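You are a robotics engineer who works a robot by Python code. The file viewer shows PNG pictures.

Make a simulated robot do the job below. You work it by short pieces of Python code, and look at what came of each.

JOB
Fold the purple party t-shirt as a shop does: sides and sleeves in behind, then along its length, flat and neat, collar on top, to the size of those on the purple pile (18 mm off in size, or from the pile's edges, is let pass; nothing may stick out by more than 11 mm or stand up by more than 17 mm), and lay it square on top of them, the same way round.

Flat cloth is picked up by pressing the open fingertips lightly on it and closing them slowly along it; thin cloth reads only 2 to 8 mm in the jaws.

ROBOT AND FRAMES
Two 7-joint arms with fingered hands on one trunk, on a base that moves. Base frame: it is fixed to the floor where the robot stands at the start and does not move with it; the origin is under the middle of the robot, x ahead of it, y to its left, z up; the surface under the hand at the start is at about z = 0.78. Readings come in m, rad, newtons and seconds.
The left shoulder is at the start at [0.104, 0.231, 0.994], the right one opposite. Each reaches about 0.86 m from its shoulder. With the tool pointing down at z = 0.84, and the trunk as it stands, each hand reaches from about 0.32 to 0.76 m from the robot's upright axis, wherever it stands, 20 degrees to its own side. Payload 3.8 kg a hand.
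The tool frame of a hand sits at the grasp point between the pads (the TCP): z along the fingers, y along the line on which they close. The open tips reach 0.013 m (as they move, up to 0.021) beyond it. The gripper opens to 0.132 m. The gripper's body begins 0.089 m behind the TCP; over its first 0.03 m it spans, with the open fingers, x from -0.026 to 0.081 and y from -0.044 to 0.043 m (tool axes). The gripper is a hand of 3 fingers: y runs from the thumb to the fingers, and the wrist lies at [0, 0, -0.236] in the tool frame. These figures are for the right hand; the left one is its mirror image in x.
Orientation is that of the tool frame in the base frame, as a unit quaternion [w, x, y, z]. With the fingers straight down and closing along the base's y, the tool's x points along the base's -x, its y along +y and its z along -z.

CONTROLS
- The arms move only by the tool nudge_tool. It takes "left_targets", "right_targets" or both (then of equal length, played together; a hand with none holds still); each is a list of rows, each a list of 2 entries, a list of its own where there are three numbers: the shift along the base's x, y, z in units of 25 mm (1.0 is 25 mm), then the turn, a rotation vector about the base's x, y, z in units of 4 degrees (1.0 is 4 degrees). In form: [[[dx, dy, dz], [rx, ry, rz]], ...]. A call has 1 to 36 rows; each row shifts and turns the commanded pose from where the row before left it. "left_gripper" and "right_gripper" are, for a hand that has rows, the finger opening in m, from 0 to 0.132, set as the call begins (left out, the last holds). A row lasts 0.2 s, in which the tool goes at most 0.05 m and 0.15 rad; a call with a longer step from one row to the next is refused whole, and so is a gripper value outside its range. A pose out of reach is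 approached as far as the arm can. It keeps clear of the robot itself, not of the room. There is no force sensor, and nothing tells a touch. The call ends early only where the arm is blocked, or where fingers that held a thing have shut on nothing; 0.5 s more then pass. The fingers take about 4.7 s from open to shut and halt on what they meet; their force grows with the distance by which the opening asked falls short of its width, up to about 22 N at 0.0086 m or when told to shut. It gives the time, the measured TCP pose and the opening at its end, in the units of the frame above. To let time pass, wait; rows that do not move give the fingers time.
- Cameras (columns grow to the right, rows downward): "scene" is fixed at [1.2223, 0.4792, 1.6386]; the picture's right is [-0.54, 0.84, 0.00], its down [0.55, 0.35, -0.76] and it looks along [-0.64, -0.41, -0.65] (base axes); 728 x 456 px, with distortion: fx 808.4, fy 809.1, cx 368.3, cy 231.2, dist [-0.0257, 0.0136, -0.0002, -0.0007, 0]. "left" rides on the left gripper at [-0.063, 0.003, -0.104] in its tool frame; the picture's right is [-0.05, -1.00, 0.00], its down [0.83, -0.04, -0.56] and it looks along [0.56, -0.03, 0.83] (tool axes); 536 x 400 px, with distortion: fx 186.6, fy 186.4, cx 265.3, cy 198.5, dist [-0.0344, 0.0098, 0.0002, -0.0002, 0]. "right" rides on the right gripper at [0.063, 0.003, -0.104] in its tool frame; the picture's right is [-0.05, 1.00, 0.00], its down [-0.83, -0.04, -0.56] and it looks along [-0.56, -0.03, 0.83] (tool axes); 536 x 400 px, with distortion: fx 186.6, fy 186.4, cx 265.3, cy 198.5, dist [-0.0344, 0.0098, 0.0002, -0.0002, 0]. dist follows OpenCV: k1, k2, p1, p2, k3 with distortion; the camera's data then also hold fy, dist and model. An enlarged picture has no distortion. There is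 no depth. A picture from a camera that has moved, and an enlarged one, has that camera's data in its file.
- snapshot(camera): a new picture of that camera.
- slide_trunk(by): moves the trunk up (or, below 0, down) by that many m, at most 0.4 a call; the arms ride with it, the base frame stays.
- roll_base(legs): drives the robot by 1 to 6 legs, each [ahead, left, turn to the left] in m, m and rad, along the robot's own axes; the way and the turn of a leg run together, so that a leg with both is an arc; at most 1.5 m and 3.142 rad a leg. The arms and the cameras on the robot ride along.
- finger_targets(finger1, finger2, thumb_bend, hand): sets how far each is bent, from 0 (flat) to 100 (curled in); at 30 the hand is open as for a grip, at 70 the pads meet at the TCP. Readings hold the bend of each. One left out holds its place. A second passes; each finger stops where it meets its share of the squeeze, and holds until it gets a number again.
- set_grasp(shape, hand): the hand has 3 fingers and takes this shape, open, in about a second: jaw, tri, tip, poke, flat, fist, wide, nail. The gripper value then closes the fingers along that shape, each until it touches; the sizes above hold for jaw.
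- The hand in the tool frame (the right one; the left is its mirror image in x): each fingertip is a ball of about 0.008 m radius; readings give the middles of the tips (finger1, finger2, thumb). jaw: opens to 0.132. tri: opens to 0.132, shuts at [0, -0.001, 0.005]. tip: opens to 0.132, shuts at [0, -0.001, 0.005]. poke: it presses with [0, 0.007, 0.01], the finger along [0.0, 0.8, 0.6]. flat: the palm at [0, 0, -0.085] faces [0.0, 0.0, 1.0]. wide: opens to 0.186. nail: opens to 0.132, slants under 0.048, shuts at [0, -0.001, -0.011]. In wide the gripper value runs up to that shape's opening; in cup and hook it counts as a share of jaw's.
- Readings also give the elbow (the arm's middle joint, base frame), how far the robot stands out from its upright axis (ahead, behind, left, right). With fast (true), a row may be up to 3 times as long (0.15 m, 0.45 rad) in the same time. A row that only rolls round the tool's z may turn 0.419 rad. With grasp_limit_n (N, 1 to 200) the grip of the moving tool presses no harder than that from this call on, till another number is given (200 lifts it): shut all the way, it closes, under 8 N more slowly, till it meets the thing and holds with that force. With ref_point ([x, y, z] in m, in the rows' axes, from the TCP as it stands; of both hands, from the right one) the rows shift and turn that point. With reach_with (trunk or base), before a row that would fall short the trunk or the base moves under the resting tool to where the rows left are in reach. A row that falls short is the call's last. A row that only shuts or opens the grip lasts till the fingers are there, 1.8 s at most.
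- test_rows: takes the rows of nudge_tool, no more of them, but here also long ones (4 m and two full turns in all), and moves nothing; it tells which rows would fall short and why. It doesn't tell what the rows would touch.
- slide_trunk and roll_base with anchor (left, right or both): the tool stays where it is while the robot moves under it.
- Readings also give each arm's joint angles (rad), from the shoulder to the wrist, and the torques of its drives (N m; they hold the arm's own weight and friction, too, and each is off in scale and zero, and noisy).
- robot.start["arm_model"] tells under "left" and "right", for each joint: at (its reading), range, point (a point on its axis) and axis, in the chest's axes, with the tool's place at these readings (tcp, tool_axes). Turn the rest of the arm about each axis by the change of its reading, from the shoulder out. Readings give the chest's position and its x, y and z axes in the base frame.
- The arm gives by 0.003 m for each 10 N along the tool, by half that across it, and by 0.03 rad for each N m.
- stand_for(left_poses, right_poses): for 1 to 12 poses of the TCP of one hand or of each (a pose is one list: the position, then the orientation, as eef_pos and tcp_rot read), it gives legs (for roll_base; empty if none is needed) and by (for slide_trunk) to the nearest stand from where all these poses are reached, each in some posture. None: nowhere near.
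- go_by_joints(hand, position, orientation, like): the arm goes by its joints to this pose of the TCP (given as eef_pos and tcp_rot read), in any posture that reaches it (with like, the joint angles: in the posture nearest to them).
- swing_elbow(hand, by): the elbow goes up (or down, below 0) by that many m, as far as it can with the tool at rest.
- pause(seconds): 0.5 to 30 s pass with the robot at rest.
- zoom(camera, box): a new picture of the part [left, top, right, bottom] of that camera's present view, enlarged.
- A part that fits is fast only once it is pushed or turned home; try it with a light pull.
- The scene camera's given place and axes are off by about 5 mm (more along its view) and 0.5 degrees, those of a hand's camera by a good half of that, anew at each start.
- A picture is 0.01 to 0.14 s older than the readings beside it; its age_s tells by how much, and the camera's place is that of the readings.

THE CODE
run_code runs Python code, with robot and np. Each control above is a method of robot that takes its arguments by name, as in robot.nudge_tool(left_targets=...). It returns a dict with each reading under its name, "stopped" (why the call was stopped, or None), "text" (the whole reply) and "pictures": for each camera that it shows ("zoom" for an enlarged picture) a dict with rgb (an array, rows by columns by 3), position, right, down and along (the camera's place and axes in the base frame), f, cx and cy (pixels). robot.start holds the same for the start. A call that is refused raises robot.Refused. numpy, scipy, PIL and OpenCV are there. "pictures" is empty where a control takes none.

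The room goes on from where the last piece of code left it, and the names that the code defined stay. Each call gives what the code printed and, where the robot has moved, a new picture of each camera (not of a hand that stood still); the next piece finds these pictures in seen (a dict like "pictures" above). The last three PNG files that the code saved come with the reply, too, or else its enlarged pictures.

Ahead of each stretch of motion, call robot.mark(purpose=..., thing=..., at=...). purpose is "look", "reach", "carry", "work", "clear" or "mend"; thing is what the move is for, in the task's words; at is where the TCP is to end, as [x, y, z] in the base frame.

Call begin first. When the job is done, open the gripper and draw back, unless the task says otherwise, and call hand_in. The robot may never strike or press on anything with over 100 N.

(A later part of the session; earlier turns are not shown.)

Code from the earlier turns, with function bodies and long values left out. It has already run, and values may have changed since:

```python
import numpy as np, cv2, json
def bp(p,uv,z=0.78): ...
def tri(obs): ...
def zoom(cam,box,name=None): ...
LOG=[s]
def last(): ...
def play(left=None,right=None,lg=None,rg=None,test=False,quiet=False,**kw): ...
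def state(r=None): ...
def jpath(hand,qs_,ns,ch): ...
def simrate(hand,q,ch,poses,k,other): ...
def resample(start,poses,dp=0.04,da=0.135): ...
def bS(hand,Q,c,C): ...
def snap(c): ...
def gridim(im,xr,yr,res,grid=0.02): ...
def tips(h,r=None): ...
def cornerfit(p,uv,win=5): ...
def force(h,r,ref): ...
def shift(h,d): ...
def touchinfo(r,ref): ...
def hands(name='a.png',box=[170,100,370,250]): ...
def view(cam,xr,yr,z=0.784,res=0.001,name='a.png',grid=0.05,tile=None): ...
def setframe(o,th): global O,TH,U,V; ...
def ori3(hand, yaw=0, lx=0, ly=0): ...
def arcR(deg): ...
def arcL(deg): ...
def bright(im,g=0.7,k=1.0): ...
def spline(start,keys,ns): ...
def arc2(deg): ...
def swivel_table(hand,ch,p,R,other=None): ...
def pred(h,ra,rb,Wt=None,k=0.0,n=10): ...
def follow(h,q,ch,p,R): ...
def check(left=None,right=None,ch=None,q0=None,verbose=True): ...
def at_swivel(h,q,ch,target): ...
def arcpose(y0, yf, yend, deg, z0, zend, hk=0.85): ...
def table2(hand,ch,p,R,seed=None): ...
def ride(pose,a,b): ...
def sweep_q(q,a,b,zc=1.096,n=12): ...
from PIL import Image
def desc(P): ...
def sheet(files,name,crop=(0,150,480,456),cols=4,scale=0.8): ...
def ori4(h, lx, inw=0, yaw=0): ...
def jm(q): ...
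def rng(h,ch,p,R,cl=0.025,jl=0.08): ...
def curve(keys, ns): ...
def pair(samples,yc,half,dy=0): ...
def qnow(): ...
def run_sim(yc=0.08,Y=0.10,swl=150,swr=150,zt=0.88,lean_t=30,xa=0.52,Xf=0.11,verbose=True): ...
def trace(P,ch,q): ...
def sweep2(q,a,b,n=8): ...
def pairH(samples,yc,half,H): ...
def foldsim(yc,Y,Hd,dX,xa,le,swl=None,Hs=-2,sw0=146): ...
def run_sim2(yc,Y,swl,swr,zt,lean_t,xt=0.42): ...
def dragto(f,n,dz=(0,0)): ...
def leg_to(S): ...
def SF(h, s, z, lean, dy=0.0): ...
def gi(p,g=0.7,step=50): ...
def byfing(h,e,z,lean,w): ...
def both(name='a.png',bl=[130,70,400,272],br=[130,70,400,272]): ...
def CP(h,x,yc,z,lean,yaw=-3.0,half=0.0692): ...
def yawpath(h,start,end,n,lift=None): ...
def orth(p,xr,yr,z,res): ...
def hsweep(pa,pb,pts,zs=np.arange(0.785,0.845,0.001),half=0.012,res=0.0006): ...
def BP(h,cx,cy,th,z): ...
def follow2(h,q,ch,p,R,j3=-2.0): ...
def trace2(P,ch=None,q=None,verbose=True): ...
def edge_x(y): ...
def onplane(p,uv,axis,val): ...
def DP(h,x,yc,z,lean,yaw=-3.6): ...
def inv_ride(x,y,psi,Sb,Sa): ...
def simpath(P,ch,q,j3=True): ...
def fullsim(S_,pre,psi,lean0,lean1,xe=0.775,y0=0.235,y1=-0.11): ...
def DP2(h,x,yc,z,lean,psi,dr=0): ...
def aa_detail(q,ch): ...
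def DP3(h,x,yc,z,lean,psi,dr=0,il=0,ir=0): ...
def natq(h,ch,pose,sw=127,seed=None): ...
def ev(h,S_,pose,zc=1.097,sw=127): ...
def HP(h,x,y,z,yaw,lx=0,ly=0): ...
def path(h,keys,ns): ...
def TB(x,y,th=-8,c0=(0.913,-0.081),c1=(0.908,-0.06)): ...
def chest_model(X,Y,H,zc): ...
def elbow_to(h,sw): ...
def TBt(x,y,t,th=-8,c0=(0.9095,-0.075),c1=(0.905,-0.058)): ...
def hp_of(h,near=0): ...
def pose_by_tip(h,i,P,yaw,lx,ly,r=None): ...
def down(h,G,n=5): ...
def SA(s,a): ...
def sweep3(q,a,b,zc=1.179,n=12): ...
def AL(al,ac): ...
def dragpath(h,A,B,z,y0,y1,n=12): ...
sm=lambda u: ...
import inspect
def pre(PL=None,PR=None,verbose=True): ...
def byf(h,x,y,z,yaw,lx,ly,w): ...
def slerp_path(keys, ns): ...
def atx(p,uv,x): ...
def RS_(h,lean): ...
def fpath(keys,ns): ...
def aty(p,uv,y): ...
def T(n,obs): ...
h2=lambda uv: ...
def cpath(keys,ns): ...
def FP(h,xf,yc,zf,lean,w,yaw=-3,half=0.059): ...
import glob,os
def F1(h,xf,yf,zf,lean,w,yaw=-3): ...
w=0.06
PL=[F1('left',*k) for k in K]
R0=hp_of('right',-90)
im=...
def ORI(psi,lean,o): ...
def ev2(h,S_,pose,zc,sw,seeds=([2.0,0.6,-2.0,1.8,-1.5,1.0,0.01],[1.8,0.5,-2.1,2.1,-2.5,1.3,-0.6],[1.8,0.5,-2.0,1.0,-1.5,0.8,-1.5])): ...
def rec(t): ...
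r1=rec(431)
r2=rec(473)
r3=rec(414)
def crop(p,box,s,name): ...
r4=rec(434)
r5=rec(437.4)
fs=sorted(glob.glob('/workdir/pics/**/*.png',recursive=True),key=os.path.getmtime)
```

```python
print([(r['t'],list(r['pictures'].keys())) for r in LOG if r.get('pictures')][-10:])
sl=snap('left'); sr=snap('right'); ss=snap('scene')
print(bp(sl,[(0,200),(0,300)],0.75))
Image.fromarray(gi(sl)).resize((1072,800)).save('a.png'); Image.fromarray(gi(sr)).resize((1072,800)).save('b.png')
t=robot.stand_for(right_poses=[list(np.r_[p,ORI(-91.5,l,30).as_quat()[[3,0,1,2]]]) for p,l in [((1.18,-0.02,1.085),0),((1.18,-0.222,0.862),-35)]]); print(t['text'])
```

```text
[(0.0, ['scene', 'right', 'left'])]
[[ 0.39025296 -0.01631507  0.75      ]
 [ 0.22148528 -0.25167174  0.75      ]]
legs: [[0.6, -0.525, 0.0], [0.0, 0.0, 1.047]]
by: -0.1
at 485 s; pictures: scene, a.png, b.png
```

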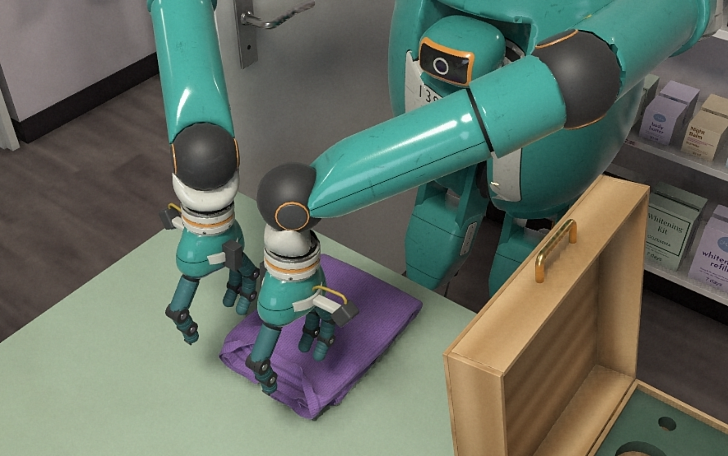

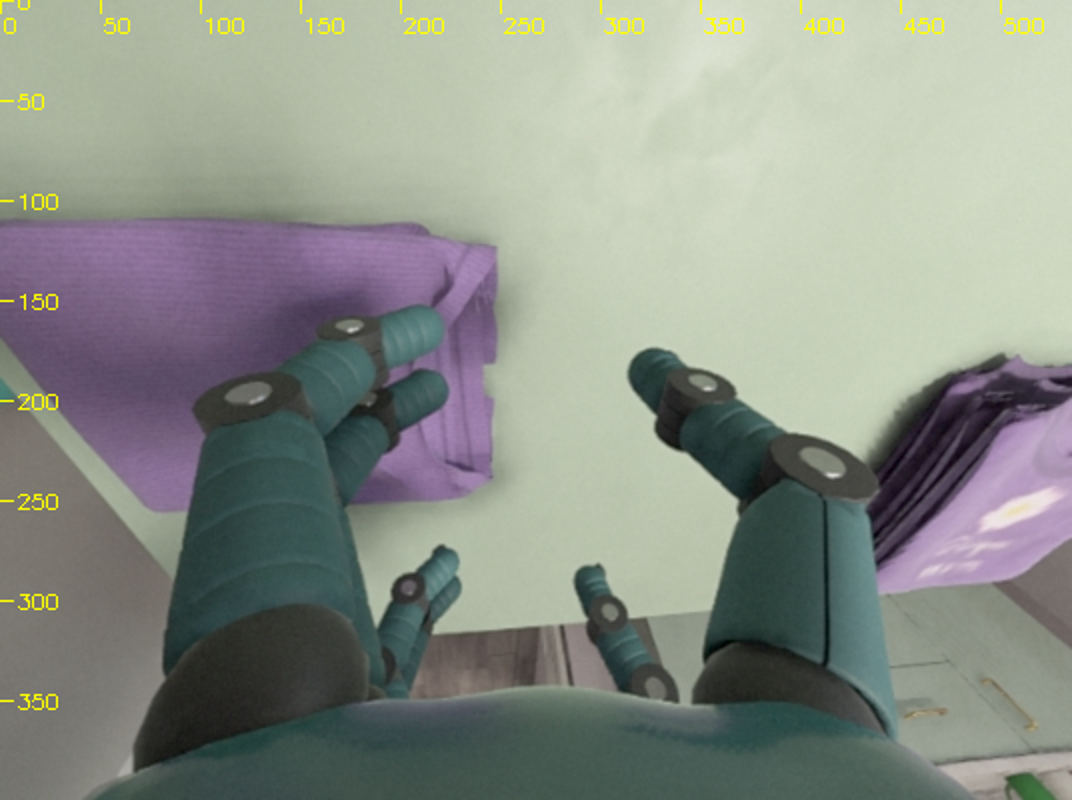

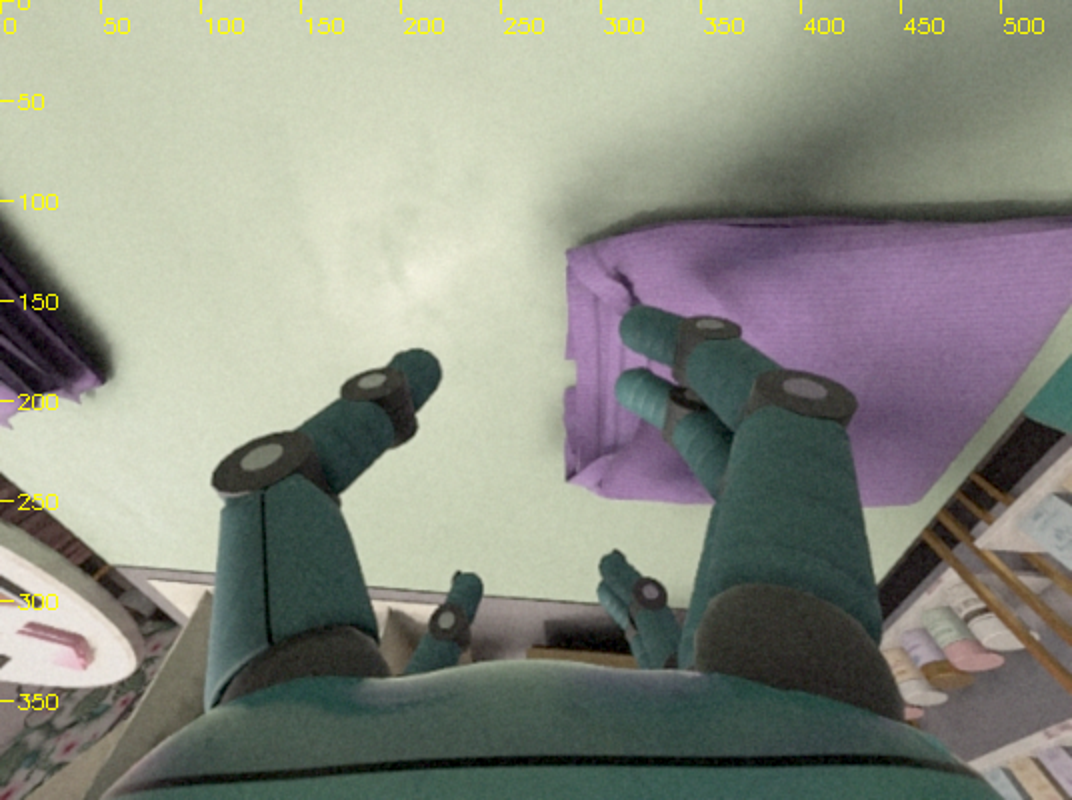

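```python
p0=LOG[0]['pictures']; L_=lambda u,v:np.array([150+u/4,150+v/4])-0.375; S_c=lambda u,v:np.array([350+u/4,120+v/4])-0.375
try:
    for n,a_,b_ in [('junction outer',(782,259),(308,466)),('junction inner',(728,258),(386,503)),('line outer',(797,295),(315,402)),('knee inner disc',(700,163),(372,678)),('plate low',(678,392),(530,402))]:
        print(n,tri([(p0['left'],L_(*a_)),(p0['scene'],S_c(*b_))]))
except Exception as e: print(e)
ps=zoom('scene',[390,130,590,310],'c.png')
```

```text
junction outer (array([ 0.10843678, -0.0985868 ,  0.5460849 ]), [0.0012, 0.0012])
junction inner (array([ 0.0872107 , -0.06184657,  0.52092567]), [0.0003, 0.0003])
line outer (array([ 0.09104597, -0.10632761,  0.57464276]), [0.0024, 0.0024])
knee inner disc (array([ 0.17325606, -0.02207107,  0.48831325]), [0.0015, 0.0015])
plate low (array([-2.0225583 , -0.86535098, -1.23949881]), [0.0222, 0.0222])
at 485 s; pictures: c.png
```

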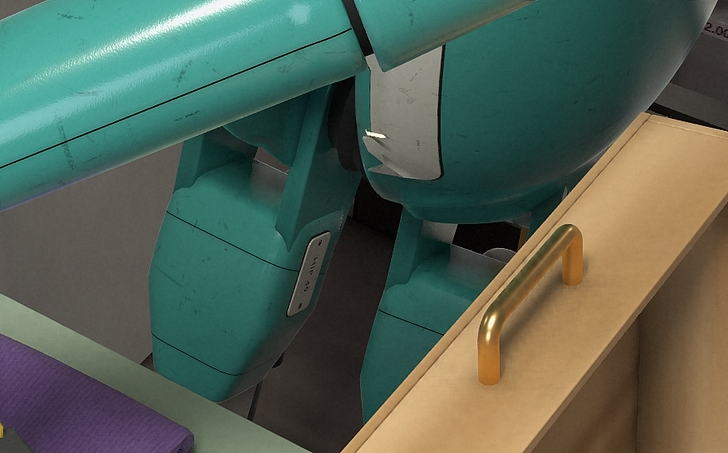

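```python
X,Y,H=last()['robot x, y, heading']
for n,uv,yl in [('top fork',(183,142),-0.125),('upper line outer',(167,211),-0.135),('lower line outer',(153,336),-0.115),('upper line inner',(298,271),-0.03),('lower line inner',(238,372),-0.05),('belly bottom',(400,208),0.07),('belly front',(362,150),0.0)]:
    P_=aty(ps,uv,Y+yl); print(n,(P_-[X,Y,0]).round(3))
ps0=p0['scene']
for n,uv,yl in [('start upper outer',(345,285),-0.14),('start top',(385,222),-0.135),('start belly',(600,310),0.0)]:
    print(n,aty(ps0,S_c(*uv),yl).round(3))
```

```text
top fork [ 0.02  -0.125  0.734]
upper line outer [ 0.021 -0.135  0.665]
lower line outer [ 0.07  -0.115  0.586]
upper line inner [ 0.007 -0.03   0.645]
lower line inner [ 0.053 -0.05   0.568]
belly bottom [0.082 0.07  0.803]
belly front [-0.014  0.     0.758]
start upper outer [-0.003 -0.14   0.572]
start top [-0.035 -0.135  0.596]
start belly [-0.017  0.     0.606]
at 485 s; pictures: none, as the robot has not moved
```

```python
for zc in (1.179,1.097):
  for S_ in [(0.02,0.055,-1),(0.02,0.07,15),(0.04,0.08,30),(0.08,0.08,30),(0.08,0.10,35)]:
    for psi,lean in [(27,50),(27,40),(20,45)]:
        print(zc,S_,psi,lean,ev2('right',S_,(np.array([0.44,0.02,0.785]),ORI(psi,lean,0)),zc,132))
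```

```text
1.179 (0.02, 0.055, -1) 27 50 X
1.179 (0.02, 0.055, -1) 27 40 X
1.179 (0.02, 0.055, -1) 20 45 X
1.179 (0.02, 0.07, 15) 27 50 X
1.179 (0.02, 0.07, 15) 27 40 X
1.179 (0.02, 0.07, 15) 20 45 X
1.179 (0.04, 0.08, 30) 27 50 X
1.179 (0.04, 0.08, 30) 27 40 X
1.179 (0.04, 0.08, 30) 20 45 X
1.179 (0.08, 0.08, 30) 27 50 X
1.179 (0.08, 0.08, 30) 27 40 X
1.179 (0.08, 0.08, 30) 20 45 X
1.179 (0.08, 0.1, 35) 27 50 X
1.179 (0.08, 0.1, 35) 27 40 X
1.179 (0.08, 0.1, 35) 20 45 X
1.097 (0.02, 0.055, -1) 27 50 X
1.097 (0.02, 0.055, -1) 27 40 0.058table16 b0.07 sw132 [ 2.24  0.67 -2.24  2.38 -2.82  1.09 -0.89]
1.097 (0.02, 0.055, -1) 20 45 0.059table16 b0.05 sw132 [ 2.21  0.58 -2.23  2.39 -2.83  1.3  -0.73]
1.097 (0.02, 0.07, 15) 27 50 X
1.097 (0.02, 0.07, 15) 27 40 X
1.097 (0.02, 0.07, 15) 20 45 X
1.097 (0.04, 0.08, 30) 27 50 X
1.097 (0.04, 0.08, 30) 27 40 X
1.097 (0.04, 0.08, 30) 20 45 X
1.097 (0.08, 0.08, 30) 27 50 X
1.097 (0.08, 0.08, 30) 27 40 X
1.097 (0.08, 0.08, 30) 20 45 X
1.097 (0.08, 0.1, 35) 27 50 X
1.097 (0.08, 0.1, 35) 27 40 X
1.097 (0.08, 0.1, 35) 20 45 X
at 485 s; pictures: none, as the robot has not moved
```

```python
PR=path('right',[R0,(0.745,-0.125,0.895,-93,8,0),(0.745,-0.14,0.885,-93,10,0)],[6,6])
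c=pre(PL,PR)
if c['ok'] and c['clr']>0.015 and c['body']>0.025 and c['aa']>0.015:
    robot.mark(purpose='mend',thing='purple t-shirt hem (turned back)',at=list(PL[-1][0]))
    r=play(PL,PR,quiet=True); state()
    pl=zoom('left',[150,100,290,260]); pr=zoom('right',[240,150,400,300]); ps=zoom('scene',[215,315,345,425])
    for p,n in ((pl,'a.png'),(pr,'b.png'),(ps,'c.png')):
        im=np.clip((p['rgb']/255.*1.2)**0.75*255,0,255).astype(np.uint8); im=Image.fromarray(im); im.resize((im.width*2,im.height*2),Image.LANCZOS).save(n)
```

```text
step [0.016 0.029] every row is in reach 
  {'L': (0.063, 'lidhandle7@0'), 'R': (0.058, 'door4@10'), 'body': 0.096, 'aa': 0.035, 'em': {'left': 0, 'right': 0}, 'j7': 0.92} [129, 125] 
  [ 1.85  0.28 -1.99  1.22 -1.46  0.86  1.3 ] [ 1.83  0.81 -1.95  1.39 -1.34  0.93  0.9 ]
left sw 130 (0.075, 'lidhandle6') body 0.095 err mm [ 0.5  0.6 -0.5] deg [-0.2  0.1 -0.1]
right sw 125 (0.058, 'door4') body 0.169 err mm [ 1.1 -0.1 -0.8] deg [ 0.2  0.2 -0.2]
arm-arm 0.061
at 487 s; pictures: scene, right, left, a.png, b.png, c.png
```

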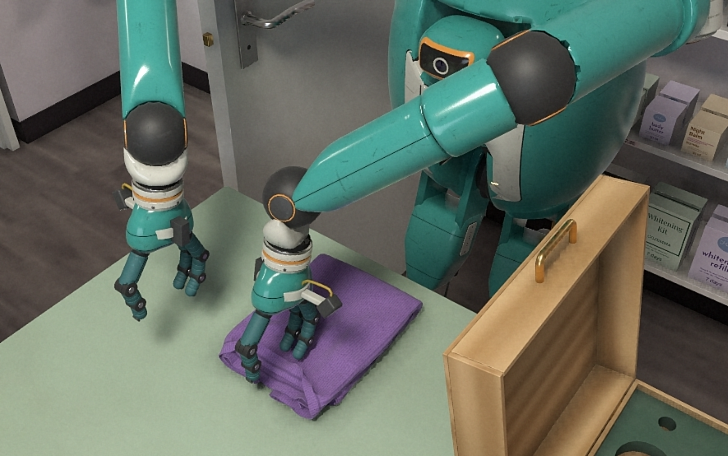

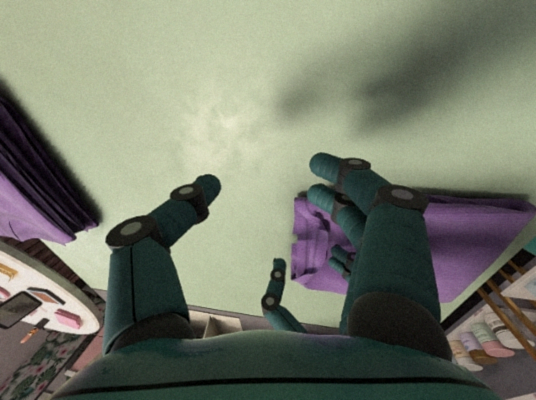

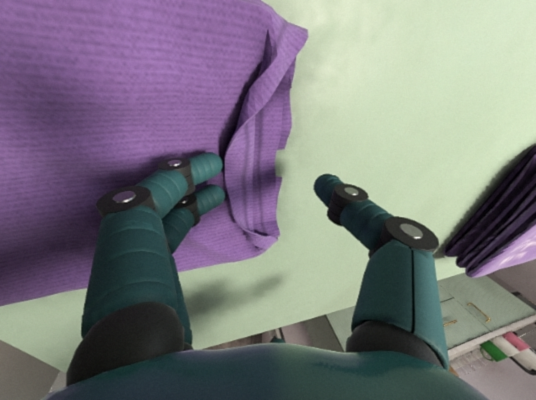

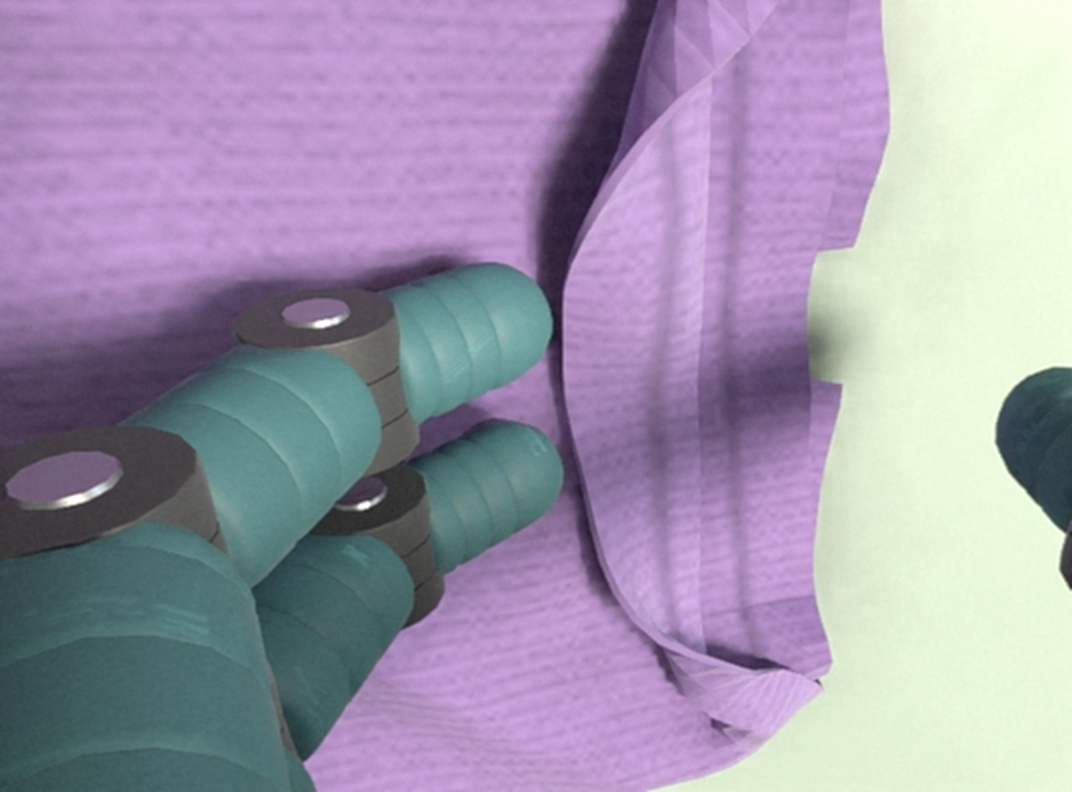

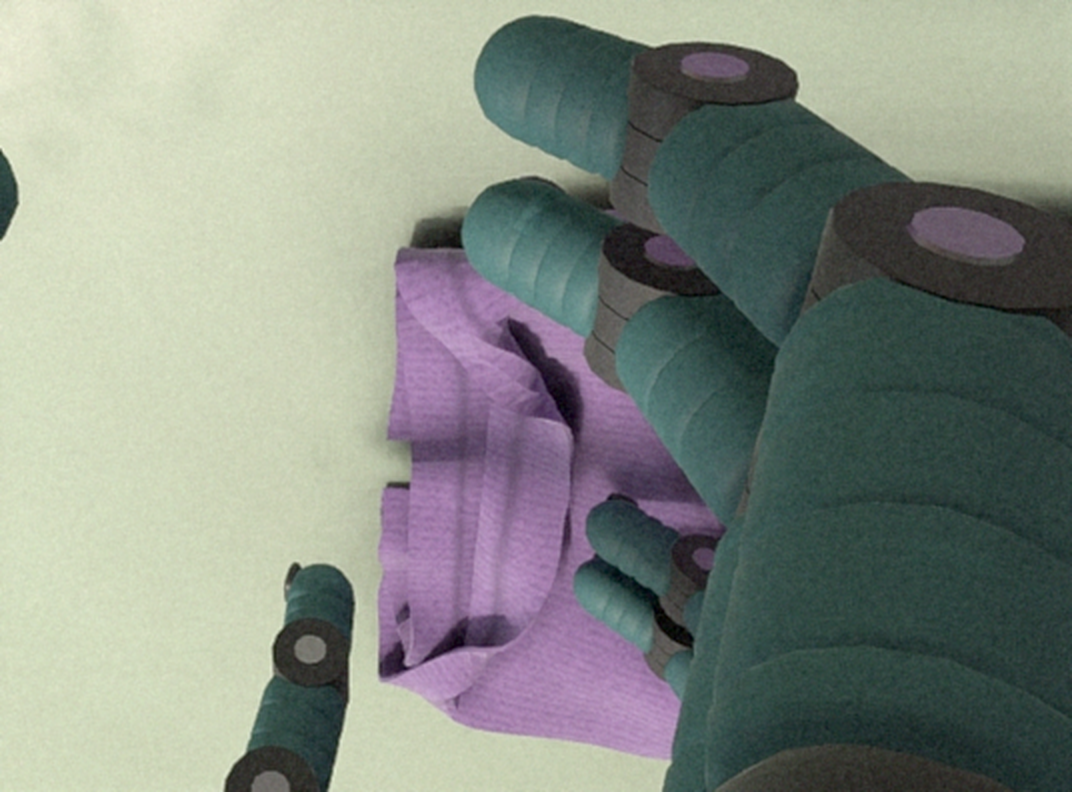

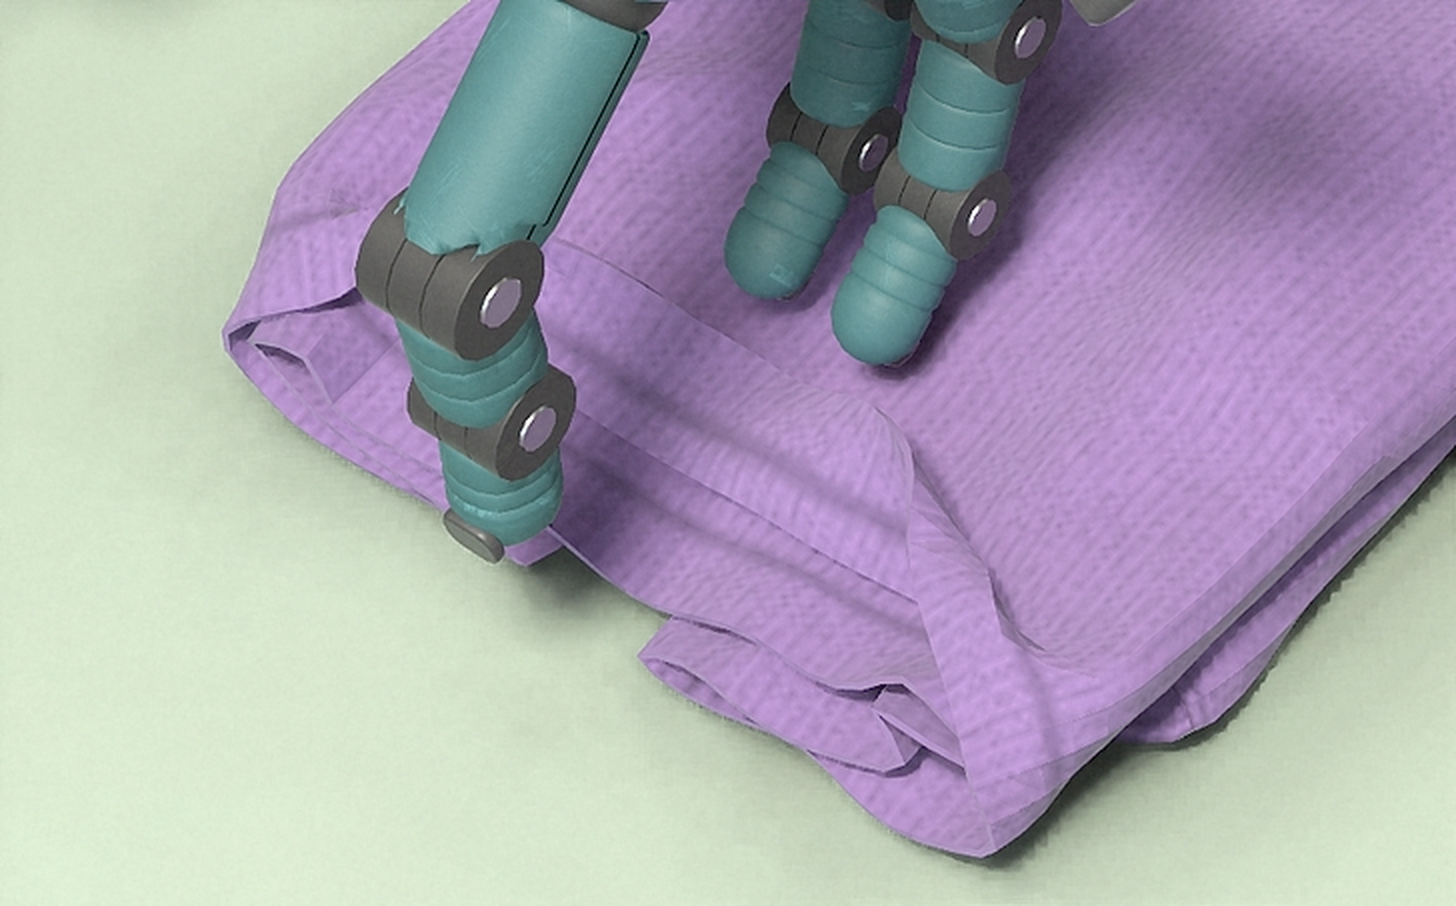

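```python
K=curve([(0.674,0.002,0.8105,15,w),(0.684,0.0015,0.8085,15,w),(0.704,0.0005,0.811,15,w),(0.722,0.0,0.814,15,w)],[2,4,4])
PL=[F1('left',*k) for k in K]
c=pre(PL,None)
if c['ok'] and c['clr']>0.015 and c['body']>0.025 and c['aa']>0.015:
    r=play(PL,None,quiet=True); state()
    pl=zoom('left',[130,60,290,260]); ps=zoom('scene',[215,315,345,425])
    for p,n in ((pl,'a.png'),(ps,'c.png')):
        im=np.clip((p['rgb']/255.*1.2)**0.75*255,0,255).astype(np.uint8); im=Image.fromarray(im); im.resize((im.width*2,im.height*2),Image.LANCZOS).save(n)
```

```text
step [0.005 0.   ] every row is in reach 
  {'L': (0.068, 'lid5@9'), 'R': (0.058, 'door4@0'), 'body': 0.084, 'aa': 0.049, 'em': {'left': 0, 'right': 0}, 'j7': 0.9} [126, 125] 
  [ 1.78  0.21 -1.94  0.92 -1.36  0.92  1.04] [ 1.82  0.81 -1.94  1.38 -1.34  0.94  0.9 ]
left sw 126 (0.067, 'lid5') body 0.083 err mm [ 0.2 -0.2 -0.4] deg [-0.2  0.3 -0.1]
right sw 125 (0.058, 'door4') body 0.169 err mm [ 1.   0.  -0.4] deg [ 0.2  0.2 -0.2]
arm-arm 0.049
at 490 s; pictures: scene, left, a.png, c.png
```

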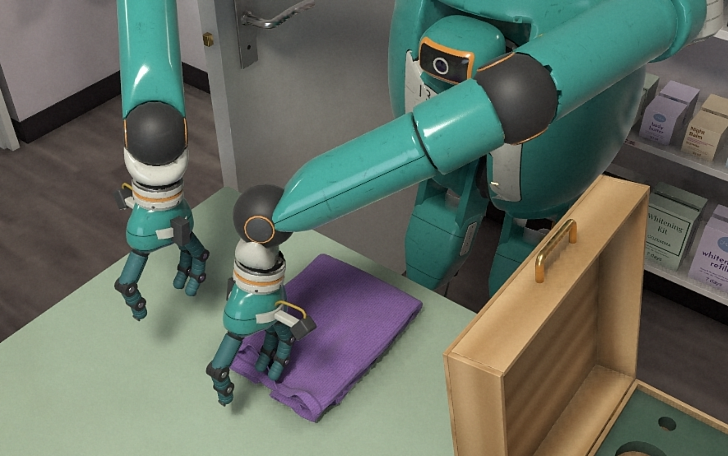

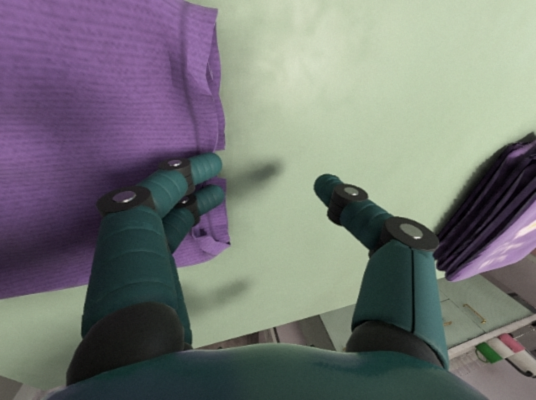

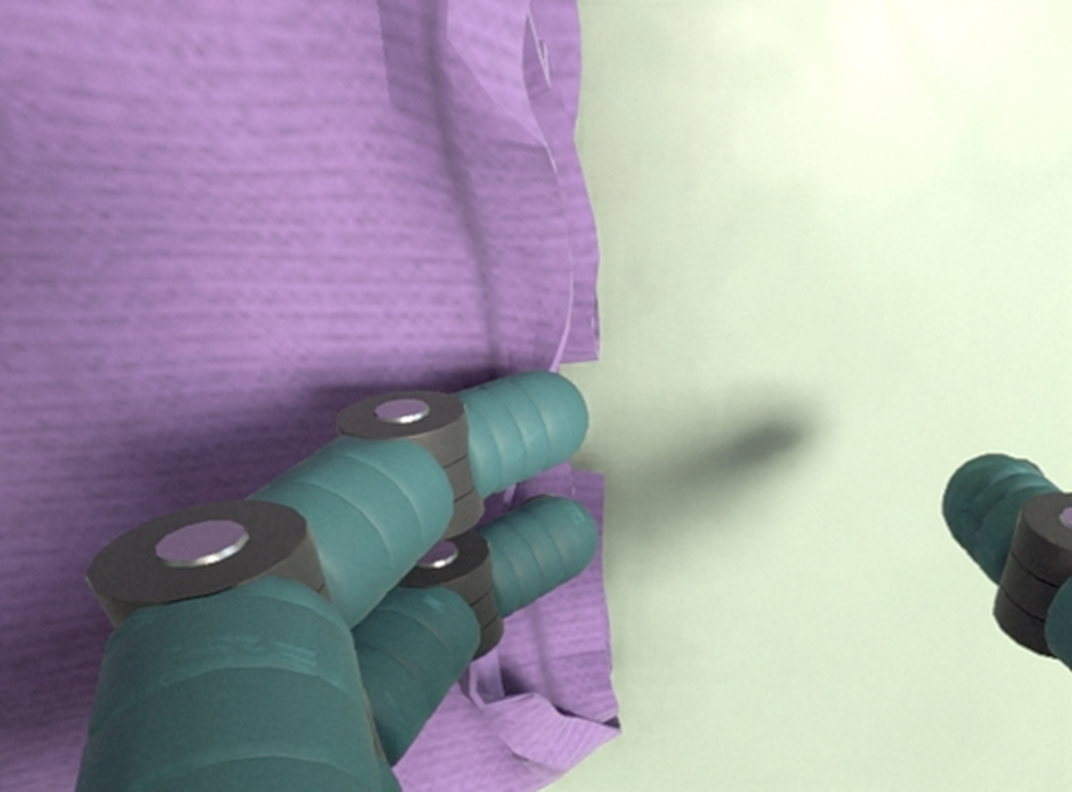

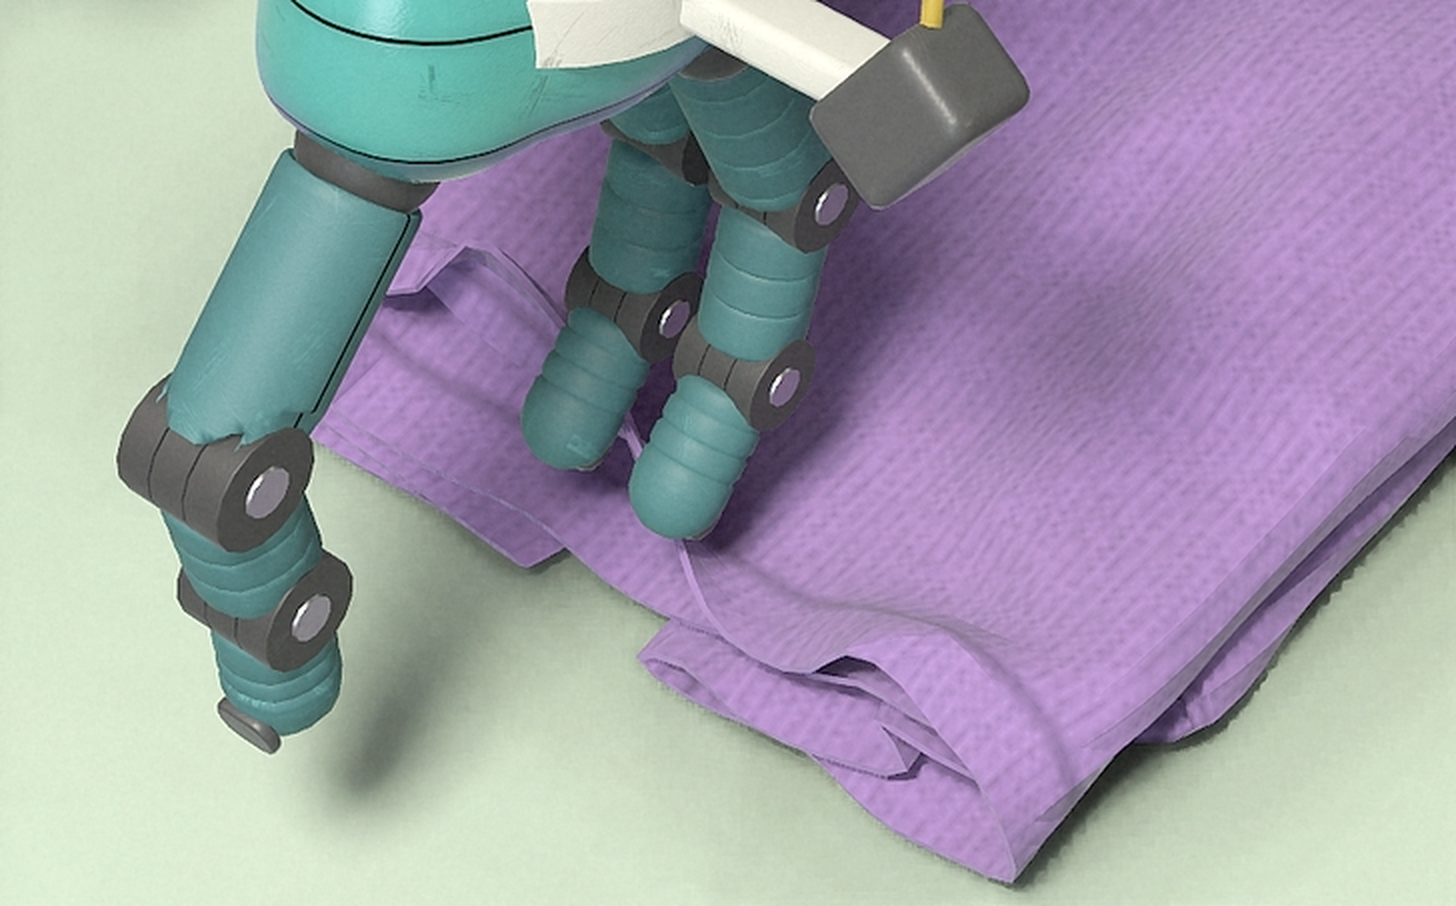

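```python
K=curve([(0.722,0.0,0.814,15,w),(0.727,-0.002,0.830,15,w),(0.700,-0.020,0.842,15,w),(0.676,-0.030,0.828,15,w),(0.676,-0.030,0.814,15,w)],[2,3,3,2])
PL=[F1('left',*k) for k in K]
c=pre(PL,None)
if c['ok'] and c['clr']>0.015 and c['body']>0.025 and c['aa']>0.012:
    r=play(PL,None,quiet=True); state()
    pl=zoom('left',[150,60,310,260]); ps=zoom('scene',[205,305,335,415])
    for p,n in ((pl,'a.png'),(ps,'c.png')):
        im=np.clip((p['rgb']/255.*1.2)**0.75*255,0,255).astype(np.uint8); im=Image.fromarray(im); im.resize((im.width*2,im.height*2),Image.LANCZOS).save(n)
```

```text
step [0.014 0.   ] every row is in reach 
  {'L': (0.07, 'lid5@0'), 'R': (0.058, 'door4@0'), 'body': 0.08, 'aa': 0.03, 'em': {'left': 0, 'right': 0}, 'j7': 0.9} [129, 125] 
  [ 1.85  0.19 -1.97  1.09 -1.41  0.9   1.26] [ 1.82  0.81 -1.94  1.38 -1.34  0.94  0.9 ]
left sw 128 (0.085, 'lid5') body 0.08 err mm [ 0.3 -0.3 -0.8] deg [-0.1  0.2 -0.1]
right sw 125 (0.058, 'door4') body 0.169 err mm [ 1.   0.1 -0.5] deg [ 0.2  0.2 -0.2]
arm-arm 0.031
at 492 s; pictures: scene, left, a.png, c.png
```

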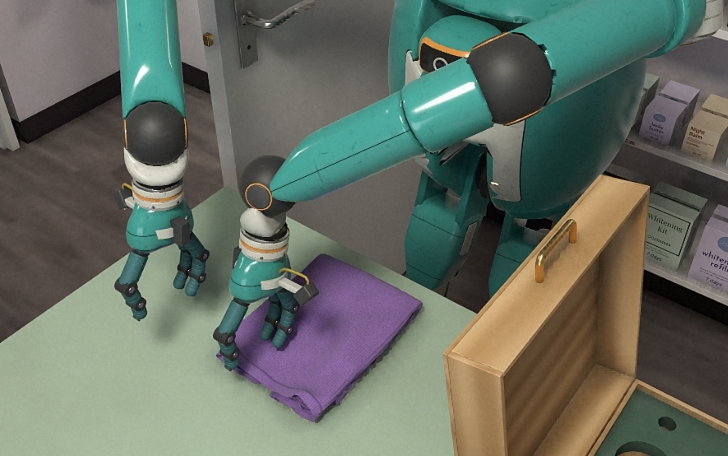

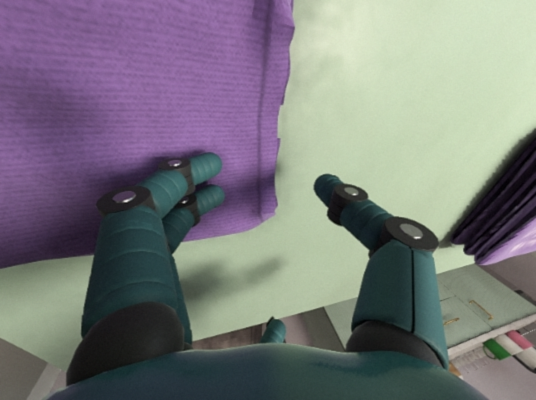

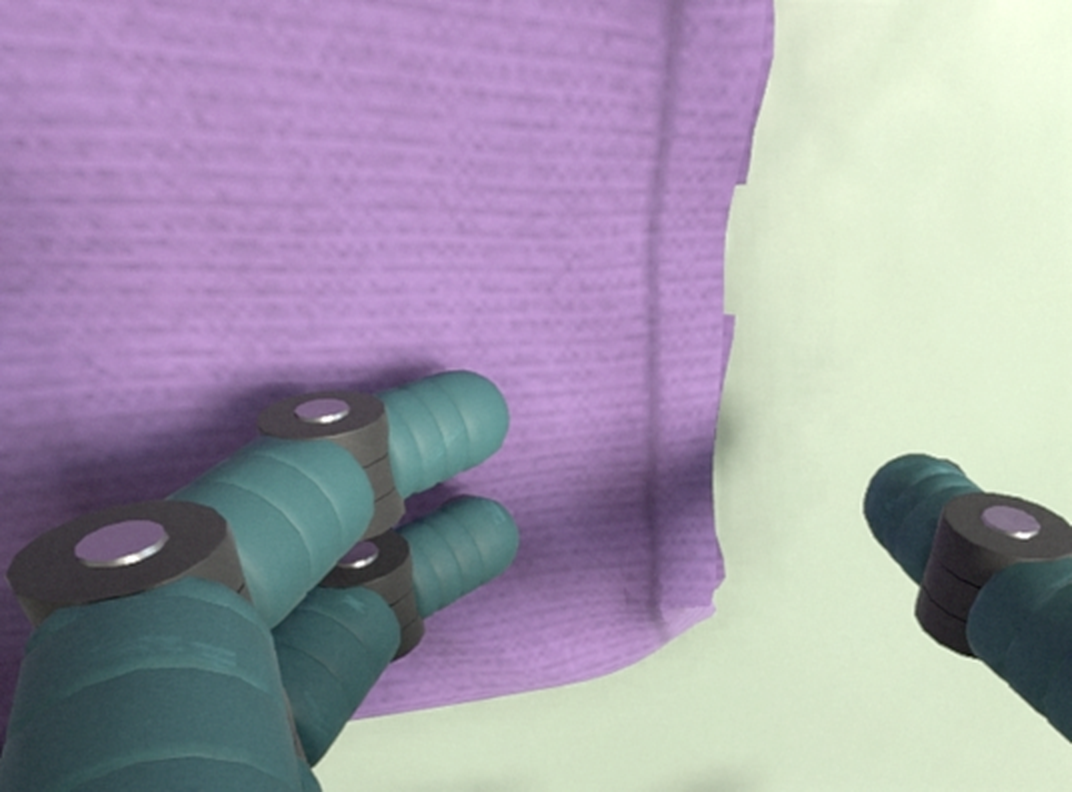

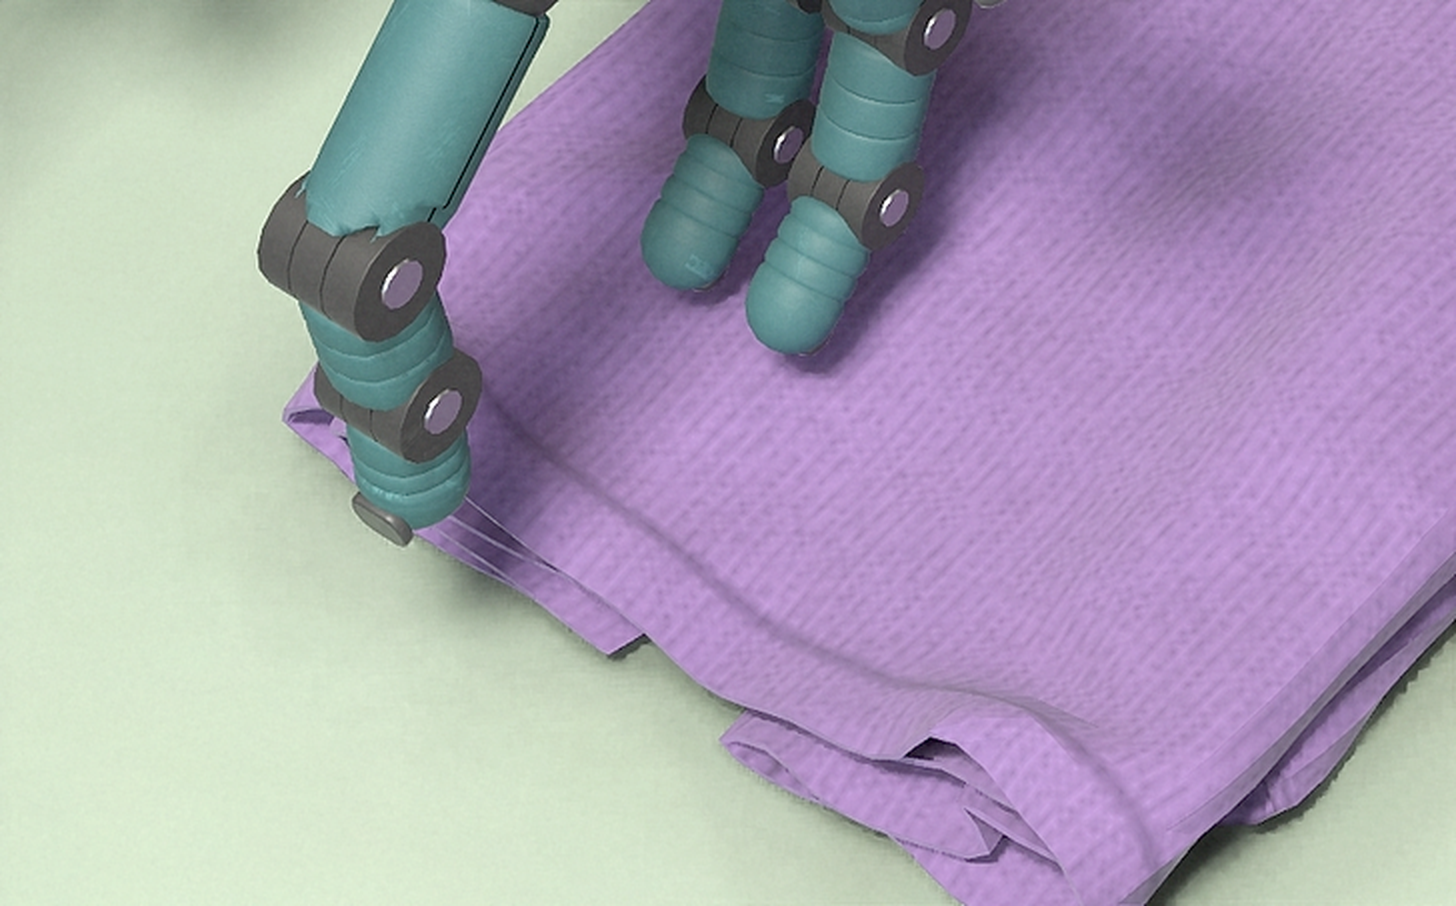

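```python
def TH(x,y,z,psi,lean,w,o=0):
    # pose of the right hand with the thumb's tip centre at (x,y,z)
    R=ORI(psi,lean,o); return (np.array([x,y,z])-R.apply([0,-w/2-0.009,0.004]),R)
for zc in (1.179,1.097):
  for S_ in [(0.0,0.05,-1),(0.0,0.03,5)]:
    for yb in (0.06,0.10):
      for psi in (10,18):
        print(zc,S_,yb,psi,'under',ev2('right',S_,TH(edge_x(yb)-0.012,yb,0.742,psi,47,0.085),zc,132),'| behind',ev2('right',S_,TH(edge_x(yb)-0.06,yb-0.01,0.77,psi,45,0.085),zc,132)[:24])
```

```text
1.179 (0.0, 0.05, -1) 0.06 10 under 0.043table16 b0.09 sw132 [ 1.77  0.26 -2.19  1.78 -2.72  1.12 -0.74] | behind 0.093table16 b0.07 sw132
1.179 (0.0, 0.05, -1) 0.06 18 under 0.042table16 b0.10 sw132 [ 1.75  0.31 -2.2   1.81 -2.84  1.04 -0.8 ] | behind 0.092table16 b0.08 sw132
1.179 (0.0, 0.05, -1) 0.1 10 under 0.043table16 b0.08 sw132 [ 1.79  0.15 -2.17  1.68 -2.63  1.1  -0.76] | behind 0.093table16 b0.07 sw132
1.179 (0.0, 0.05, -1) 0.1 18 under 0.042table16 b0.09 sw132 [ 1.78  0.2  -2.18  1.71 -2.75  1.02 -0.82] | behind 0.092table16 b0.08 sw132
1.179 (0.0, 0.03, 5) 0.06 10 under 0.043table16 b0.10 sw132 [ 1.76  0.29 -2.2   1.81 -2.68  1.18 -0.69] | behind 0.081door0 b0.07 sw132 [
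1.179 (0.0, 0.03, 5) 0.06 18 under 0.042table16 b0.11 sw132 [ 1.74  0.34 -2.21  1.85 -2.81  1.11 -0.75] | behind 0.081door0 b0.07 sw132 [
1.179 (0.0, 0.03, 5) 0.1 10 under 0.043table16 b0.08 sw132 [ 1.78  0.18 -2.18  1.7  -2.59  1.15 -0.72] | behind 0.081door0 b0.08 sw133 [
1.179 (0.0, 0.03, 5) 0.1 18 under 0.042table16 b0.09 sw132 [ 1.77  0.24 -2.18  1.74 -2.72  1.08 -0.77] | behind 0.081door0 b0.08 sw132 [
1.097 (0.0, 0.05, -1) 0.06 10 under 0.043table16 b0.07 sw132 [ 2.24  0.39 -2.14  2.12 -2.58  1.28 -0.69] | behind 0.069lever0 b0.03 sw132 
1.097 (0.0, 0.05, -1) 0.06 18 under 0.042table16 b0.08 sw132 [ 2.23  0.45 -2.17  2.15 -2.7   1.21 -0.76] | behind 0.069lever0 b0.03 sw132 
1.097 (0.0, 0.05, -1) 0.1 10 under 0.043table16 b0.08 sw132 [ 2.26  0.29 -2.1   2.01 -2.49  1.25 -0.71] | behind 0.070lever0 b0.03 sw132 
1.097 (0.0, 0.05, -1) 0.1 18 under 0.042table16 b0.08 sw132 [ 2.25  0.35 -2.12  2.05 -2.61  1.18 -0.78] | behind 0.070lever0 b0.03 sw132 
1.097 (0.0, 0.03, 5) 0.06 10 under 0.043table16 b0.07 sw132 [ 2.23  0.42 -2.15  2.15 -2.54  1.34 -0.63] | behind 0.051lever0 b0.03 sw132 
1.097 (0.0, 0.03, 5) 0.06 18 under 0.042table16 b0.08 sw132 [ 2.22  0.48 -2.18  2.19 -2.67  1.27 -0.7 ] | behind 0.050lever0 b0.03 sw132 
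1.097 (0.0, 0.03, 5) 0.1 10 under 0.043table16 b0.08 sw132 [ 2.25  0.33 -2.11  2.03 -2.45  1.3  -0.66] | behind 0.051lever0 b0.03 sw132 
1.097 (0.0, 0.03, 5) 0.1 18 under 0.042table16 b0.08 sw132 [ 2.24  0.38 -2.13  2.08 -2.58  1.24 -0.73] | behind 0.051lever0 b0.03 sw132
at 492 s; pictures: none, as the robot has not moved
```

```python
L0=hp_of('left',90); R0=hp_of('right',-90); print(np.round(L0,3),np.round(R0,3))
PL=path('left',[L0,(0.690,-0.025,0.855,75,12,0),(0.60,0.005,0.856,25,3,0),(0.562,0.013,0.835,-3,0,0),(0.562,0.013,0.822,-3,0,0)],[3,6,4,2])
PR=path('right',[R0,(0.745,-0.135,0.905,-40,10,0),(0.735,-0.125,0.915,10,10,0)],[8,7])
c=pre(PL,PR)
if c['ok'] and c['clr']>0.015 and c['body']>0.025 and c['aa']>0.015:
    robot.mark(purpose='reach',thing='purple t-shirt upper half',at=[0.562,0.013,0.822])
    r=play(PL,PR,lg=0.11,rg=0.085,quiet=True); state()
    pl=zoom('left',[60,60,476,300]); ps=zoom('scene',[205,240,445,425])
    for p,n in ((pl,'a.png'),(ps,'c.png')):
        im=np.clip((p['rgb']/255.*1.2)**0.75*255,0,255).astype(np.uint8); im=Image.fromarray(im); im.resize((im.width*2,im.height*2),Image.LANCZOS).save(n)
    o=view('scene',(0.40,0.80),(-0.15,0.2),z=0.79,res=0.0005,name='b.png')
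```

```text
[ 0.711 -0.032  0.829 87.    14.979 -0.785] [  0.745  -0.14    0.885 -93.     10.      0.   ]
step [0.018 0.167] every row is in reach 
  {'L': (0.055, 'lidhandle6@14'), 'R': (0.05, 'door4@14'), 'body': 0.084, 'aa': 0.032, 'em': {'left': 0, 'right': 0}, 'j7': 0.83} [121, 119] 
  [ 1.83  0.4  -1.88  1.63 -1.46  0.97 -0.07] [ 1.82  0.85 -1.82  1.45 -1.41  1.05 -0.83]
at 492 s; pictures: scene
```

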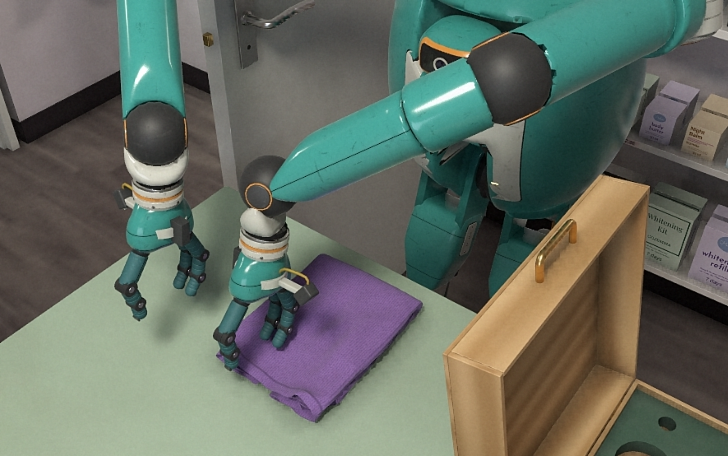

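```python
PL=path('left',[L0,(0.690,-0.025,0.855,73,12,0),(0.60,0.005,0.856,25,3,0),(0.562,0.013,0.835,-3,0,0),(0.562,0.013,0.822,-3,0,0)],[3,7,5,2])
PR=path('right',[R0,(0.745,-0.135,0.905,-35,10,0),(0.735,-0.125,0.915,20,10,0)],[9,8])
c=pre(PL,PR)
if c['ok'] and c['clr']>0.015 and c['body']>0.025 and c['aa']>0.015:
    robot.mark(purpose='reach',thing='purple t-shirt upper half',at=[0.562,0.013,0.822])
    r=play(PL,PR,lg=0.11,rg=0.085,quiet=True); state()
    pl=zoom('left',[60,60,476,300]); ps=zoom('scene',[205,240,445,425])
    for p,n in ((pl,'a.png'),(ps,'c.png')):
        im=np.clip((p['rgb']/255.*1.2)**0.75*255,0,255).astype(np.uint8); im=Image.fromarray(im); im.resize((im.width*2,im.height*2),Image.LANCZOS).save(n)
    o=view('scene',(0.40,0.80),(-0.15,0.2),z=0.79,res=0.0005,name='b.png')
```

```text
step [0.016 0.131] every row is in reach 
  {'L': (0.056, 'lidhandle6@16'), 'R': (0.05, 'door4@15'), 'body': 0.084, 'aa': 0.033, 'em': {'left': 0, 'right': 0}, 'j7': 1.0} [121, 118] 
  [ 1.83  0.4  -1.88  1.63 -1.46  0.97 -0.07] [ 1.81  0.85 -1.81  1.45 -1.42  1.05 -1.  ]
left sw 121 (0.054, 'lidhandle6') body 0.115 err mm [ 0.5 -0.1 -0.4] deg [-0.  -0.3  0.3]
right sw 119 (0.051, 'door4') body 0.173 err mm [ 0.5 -0.5 -0.6] deg [-0.1  0.1  0.3]
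arm-arm 0.105
at 496 s; pictures: scene, right, left, a.png, c.png, b.png
```

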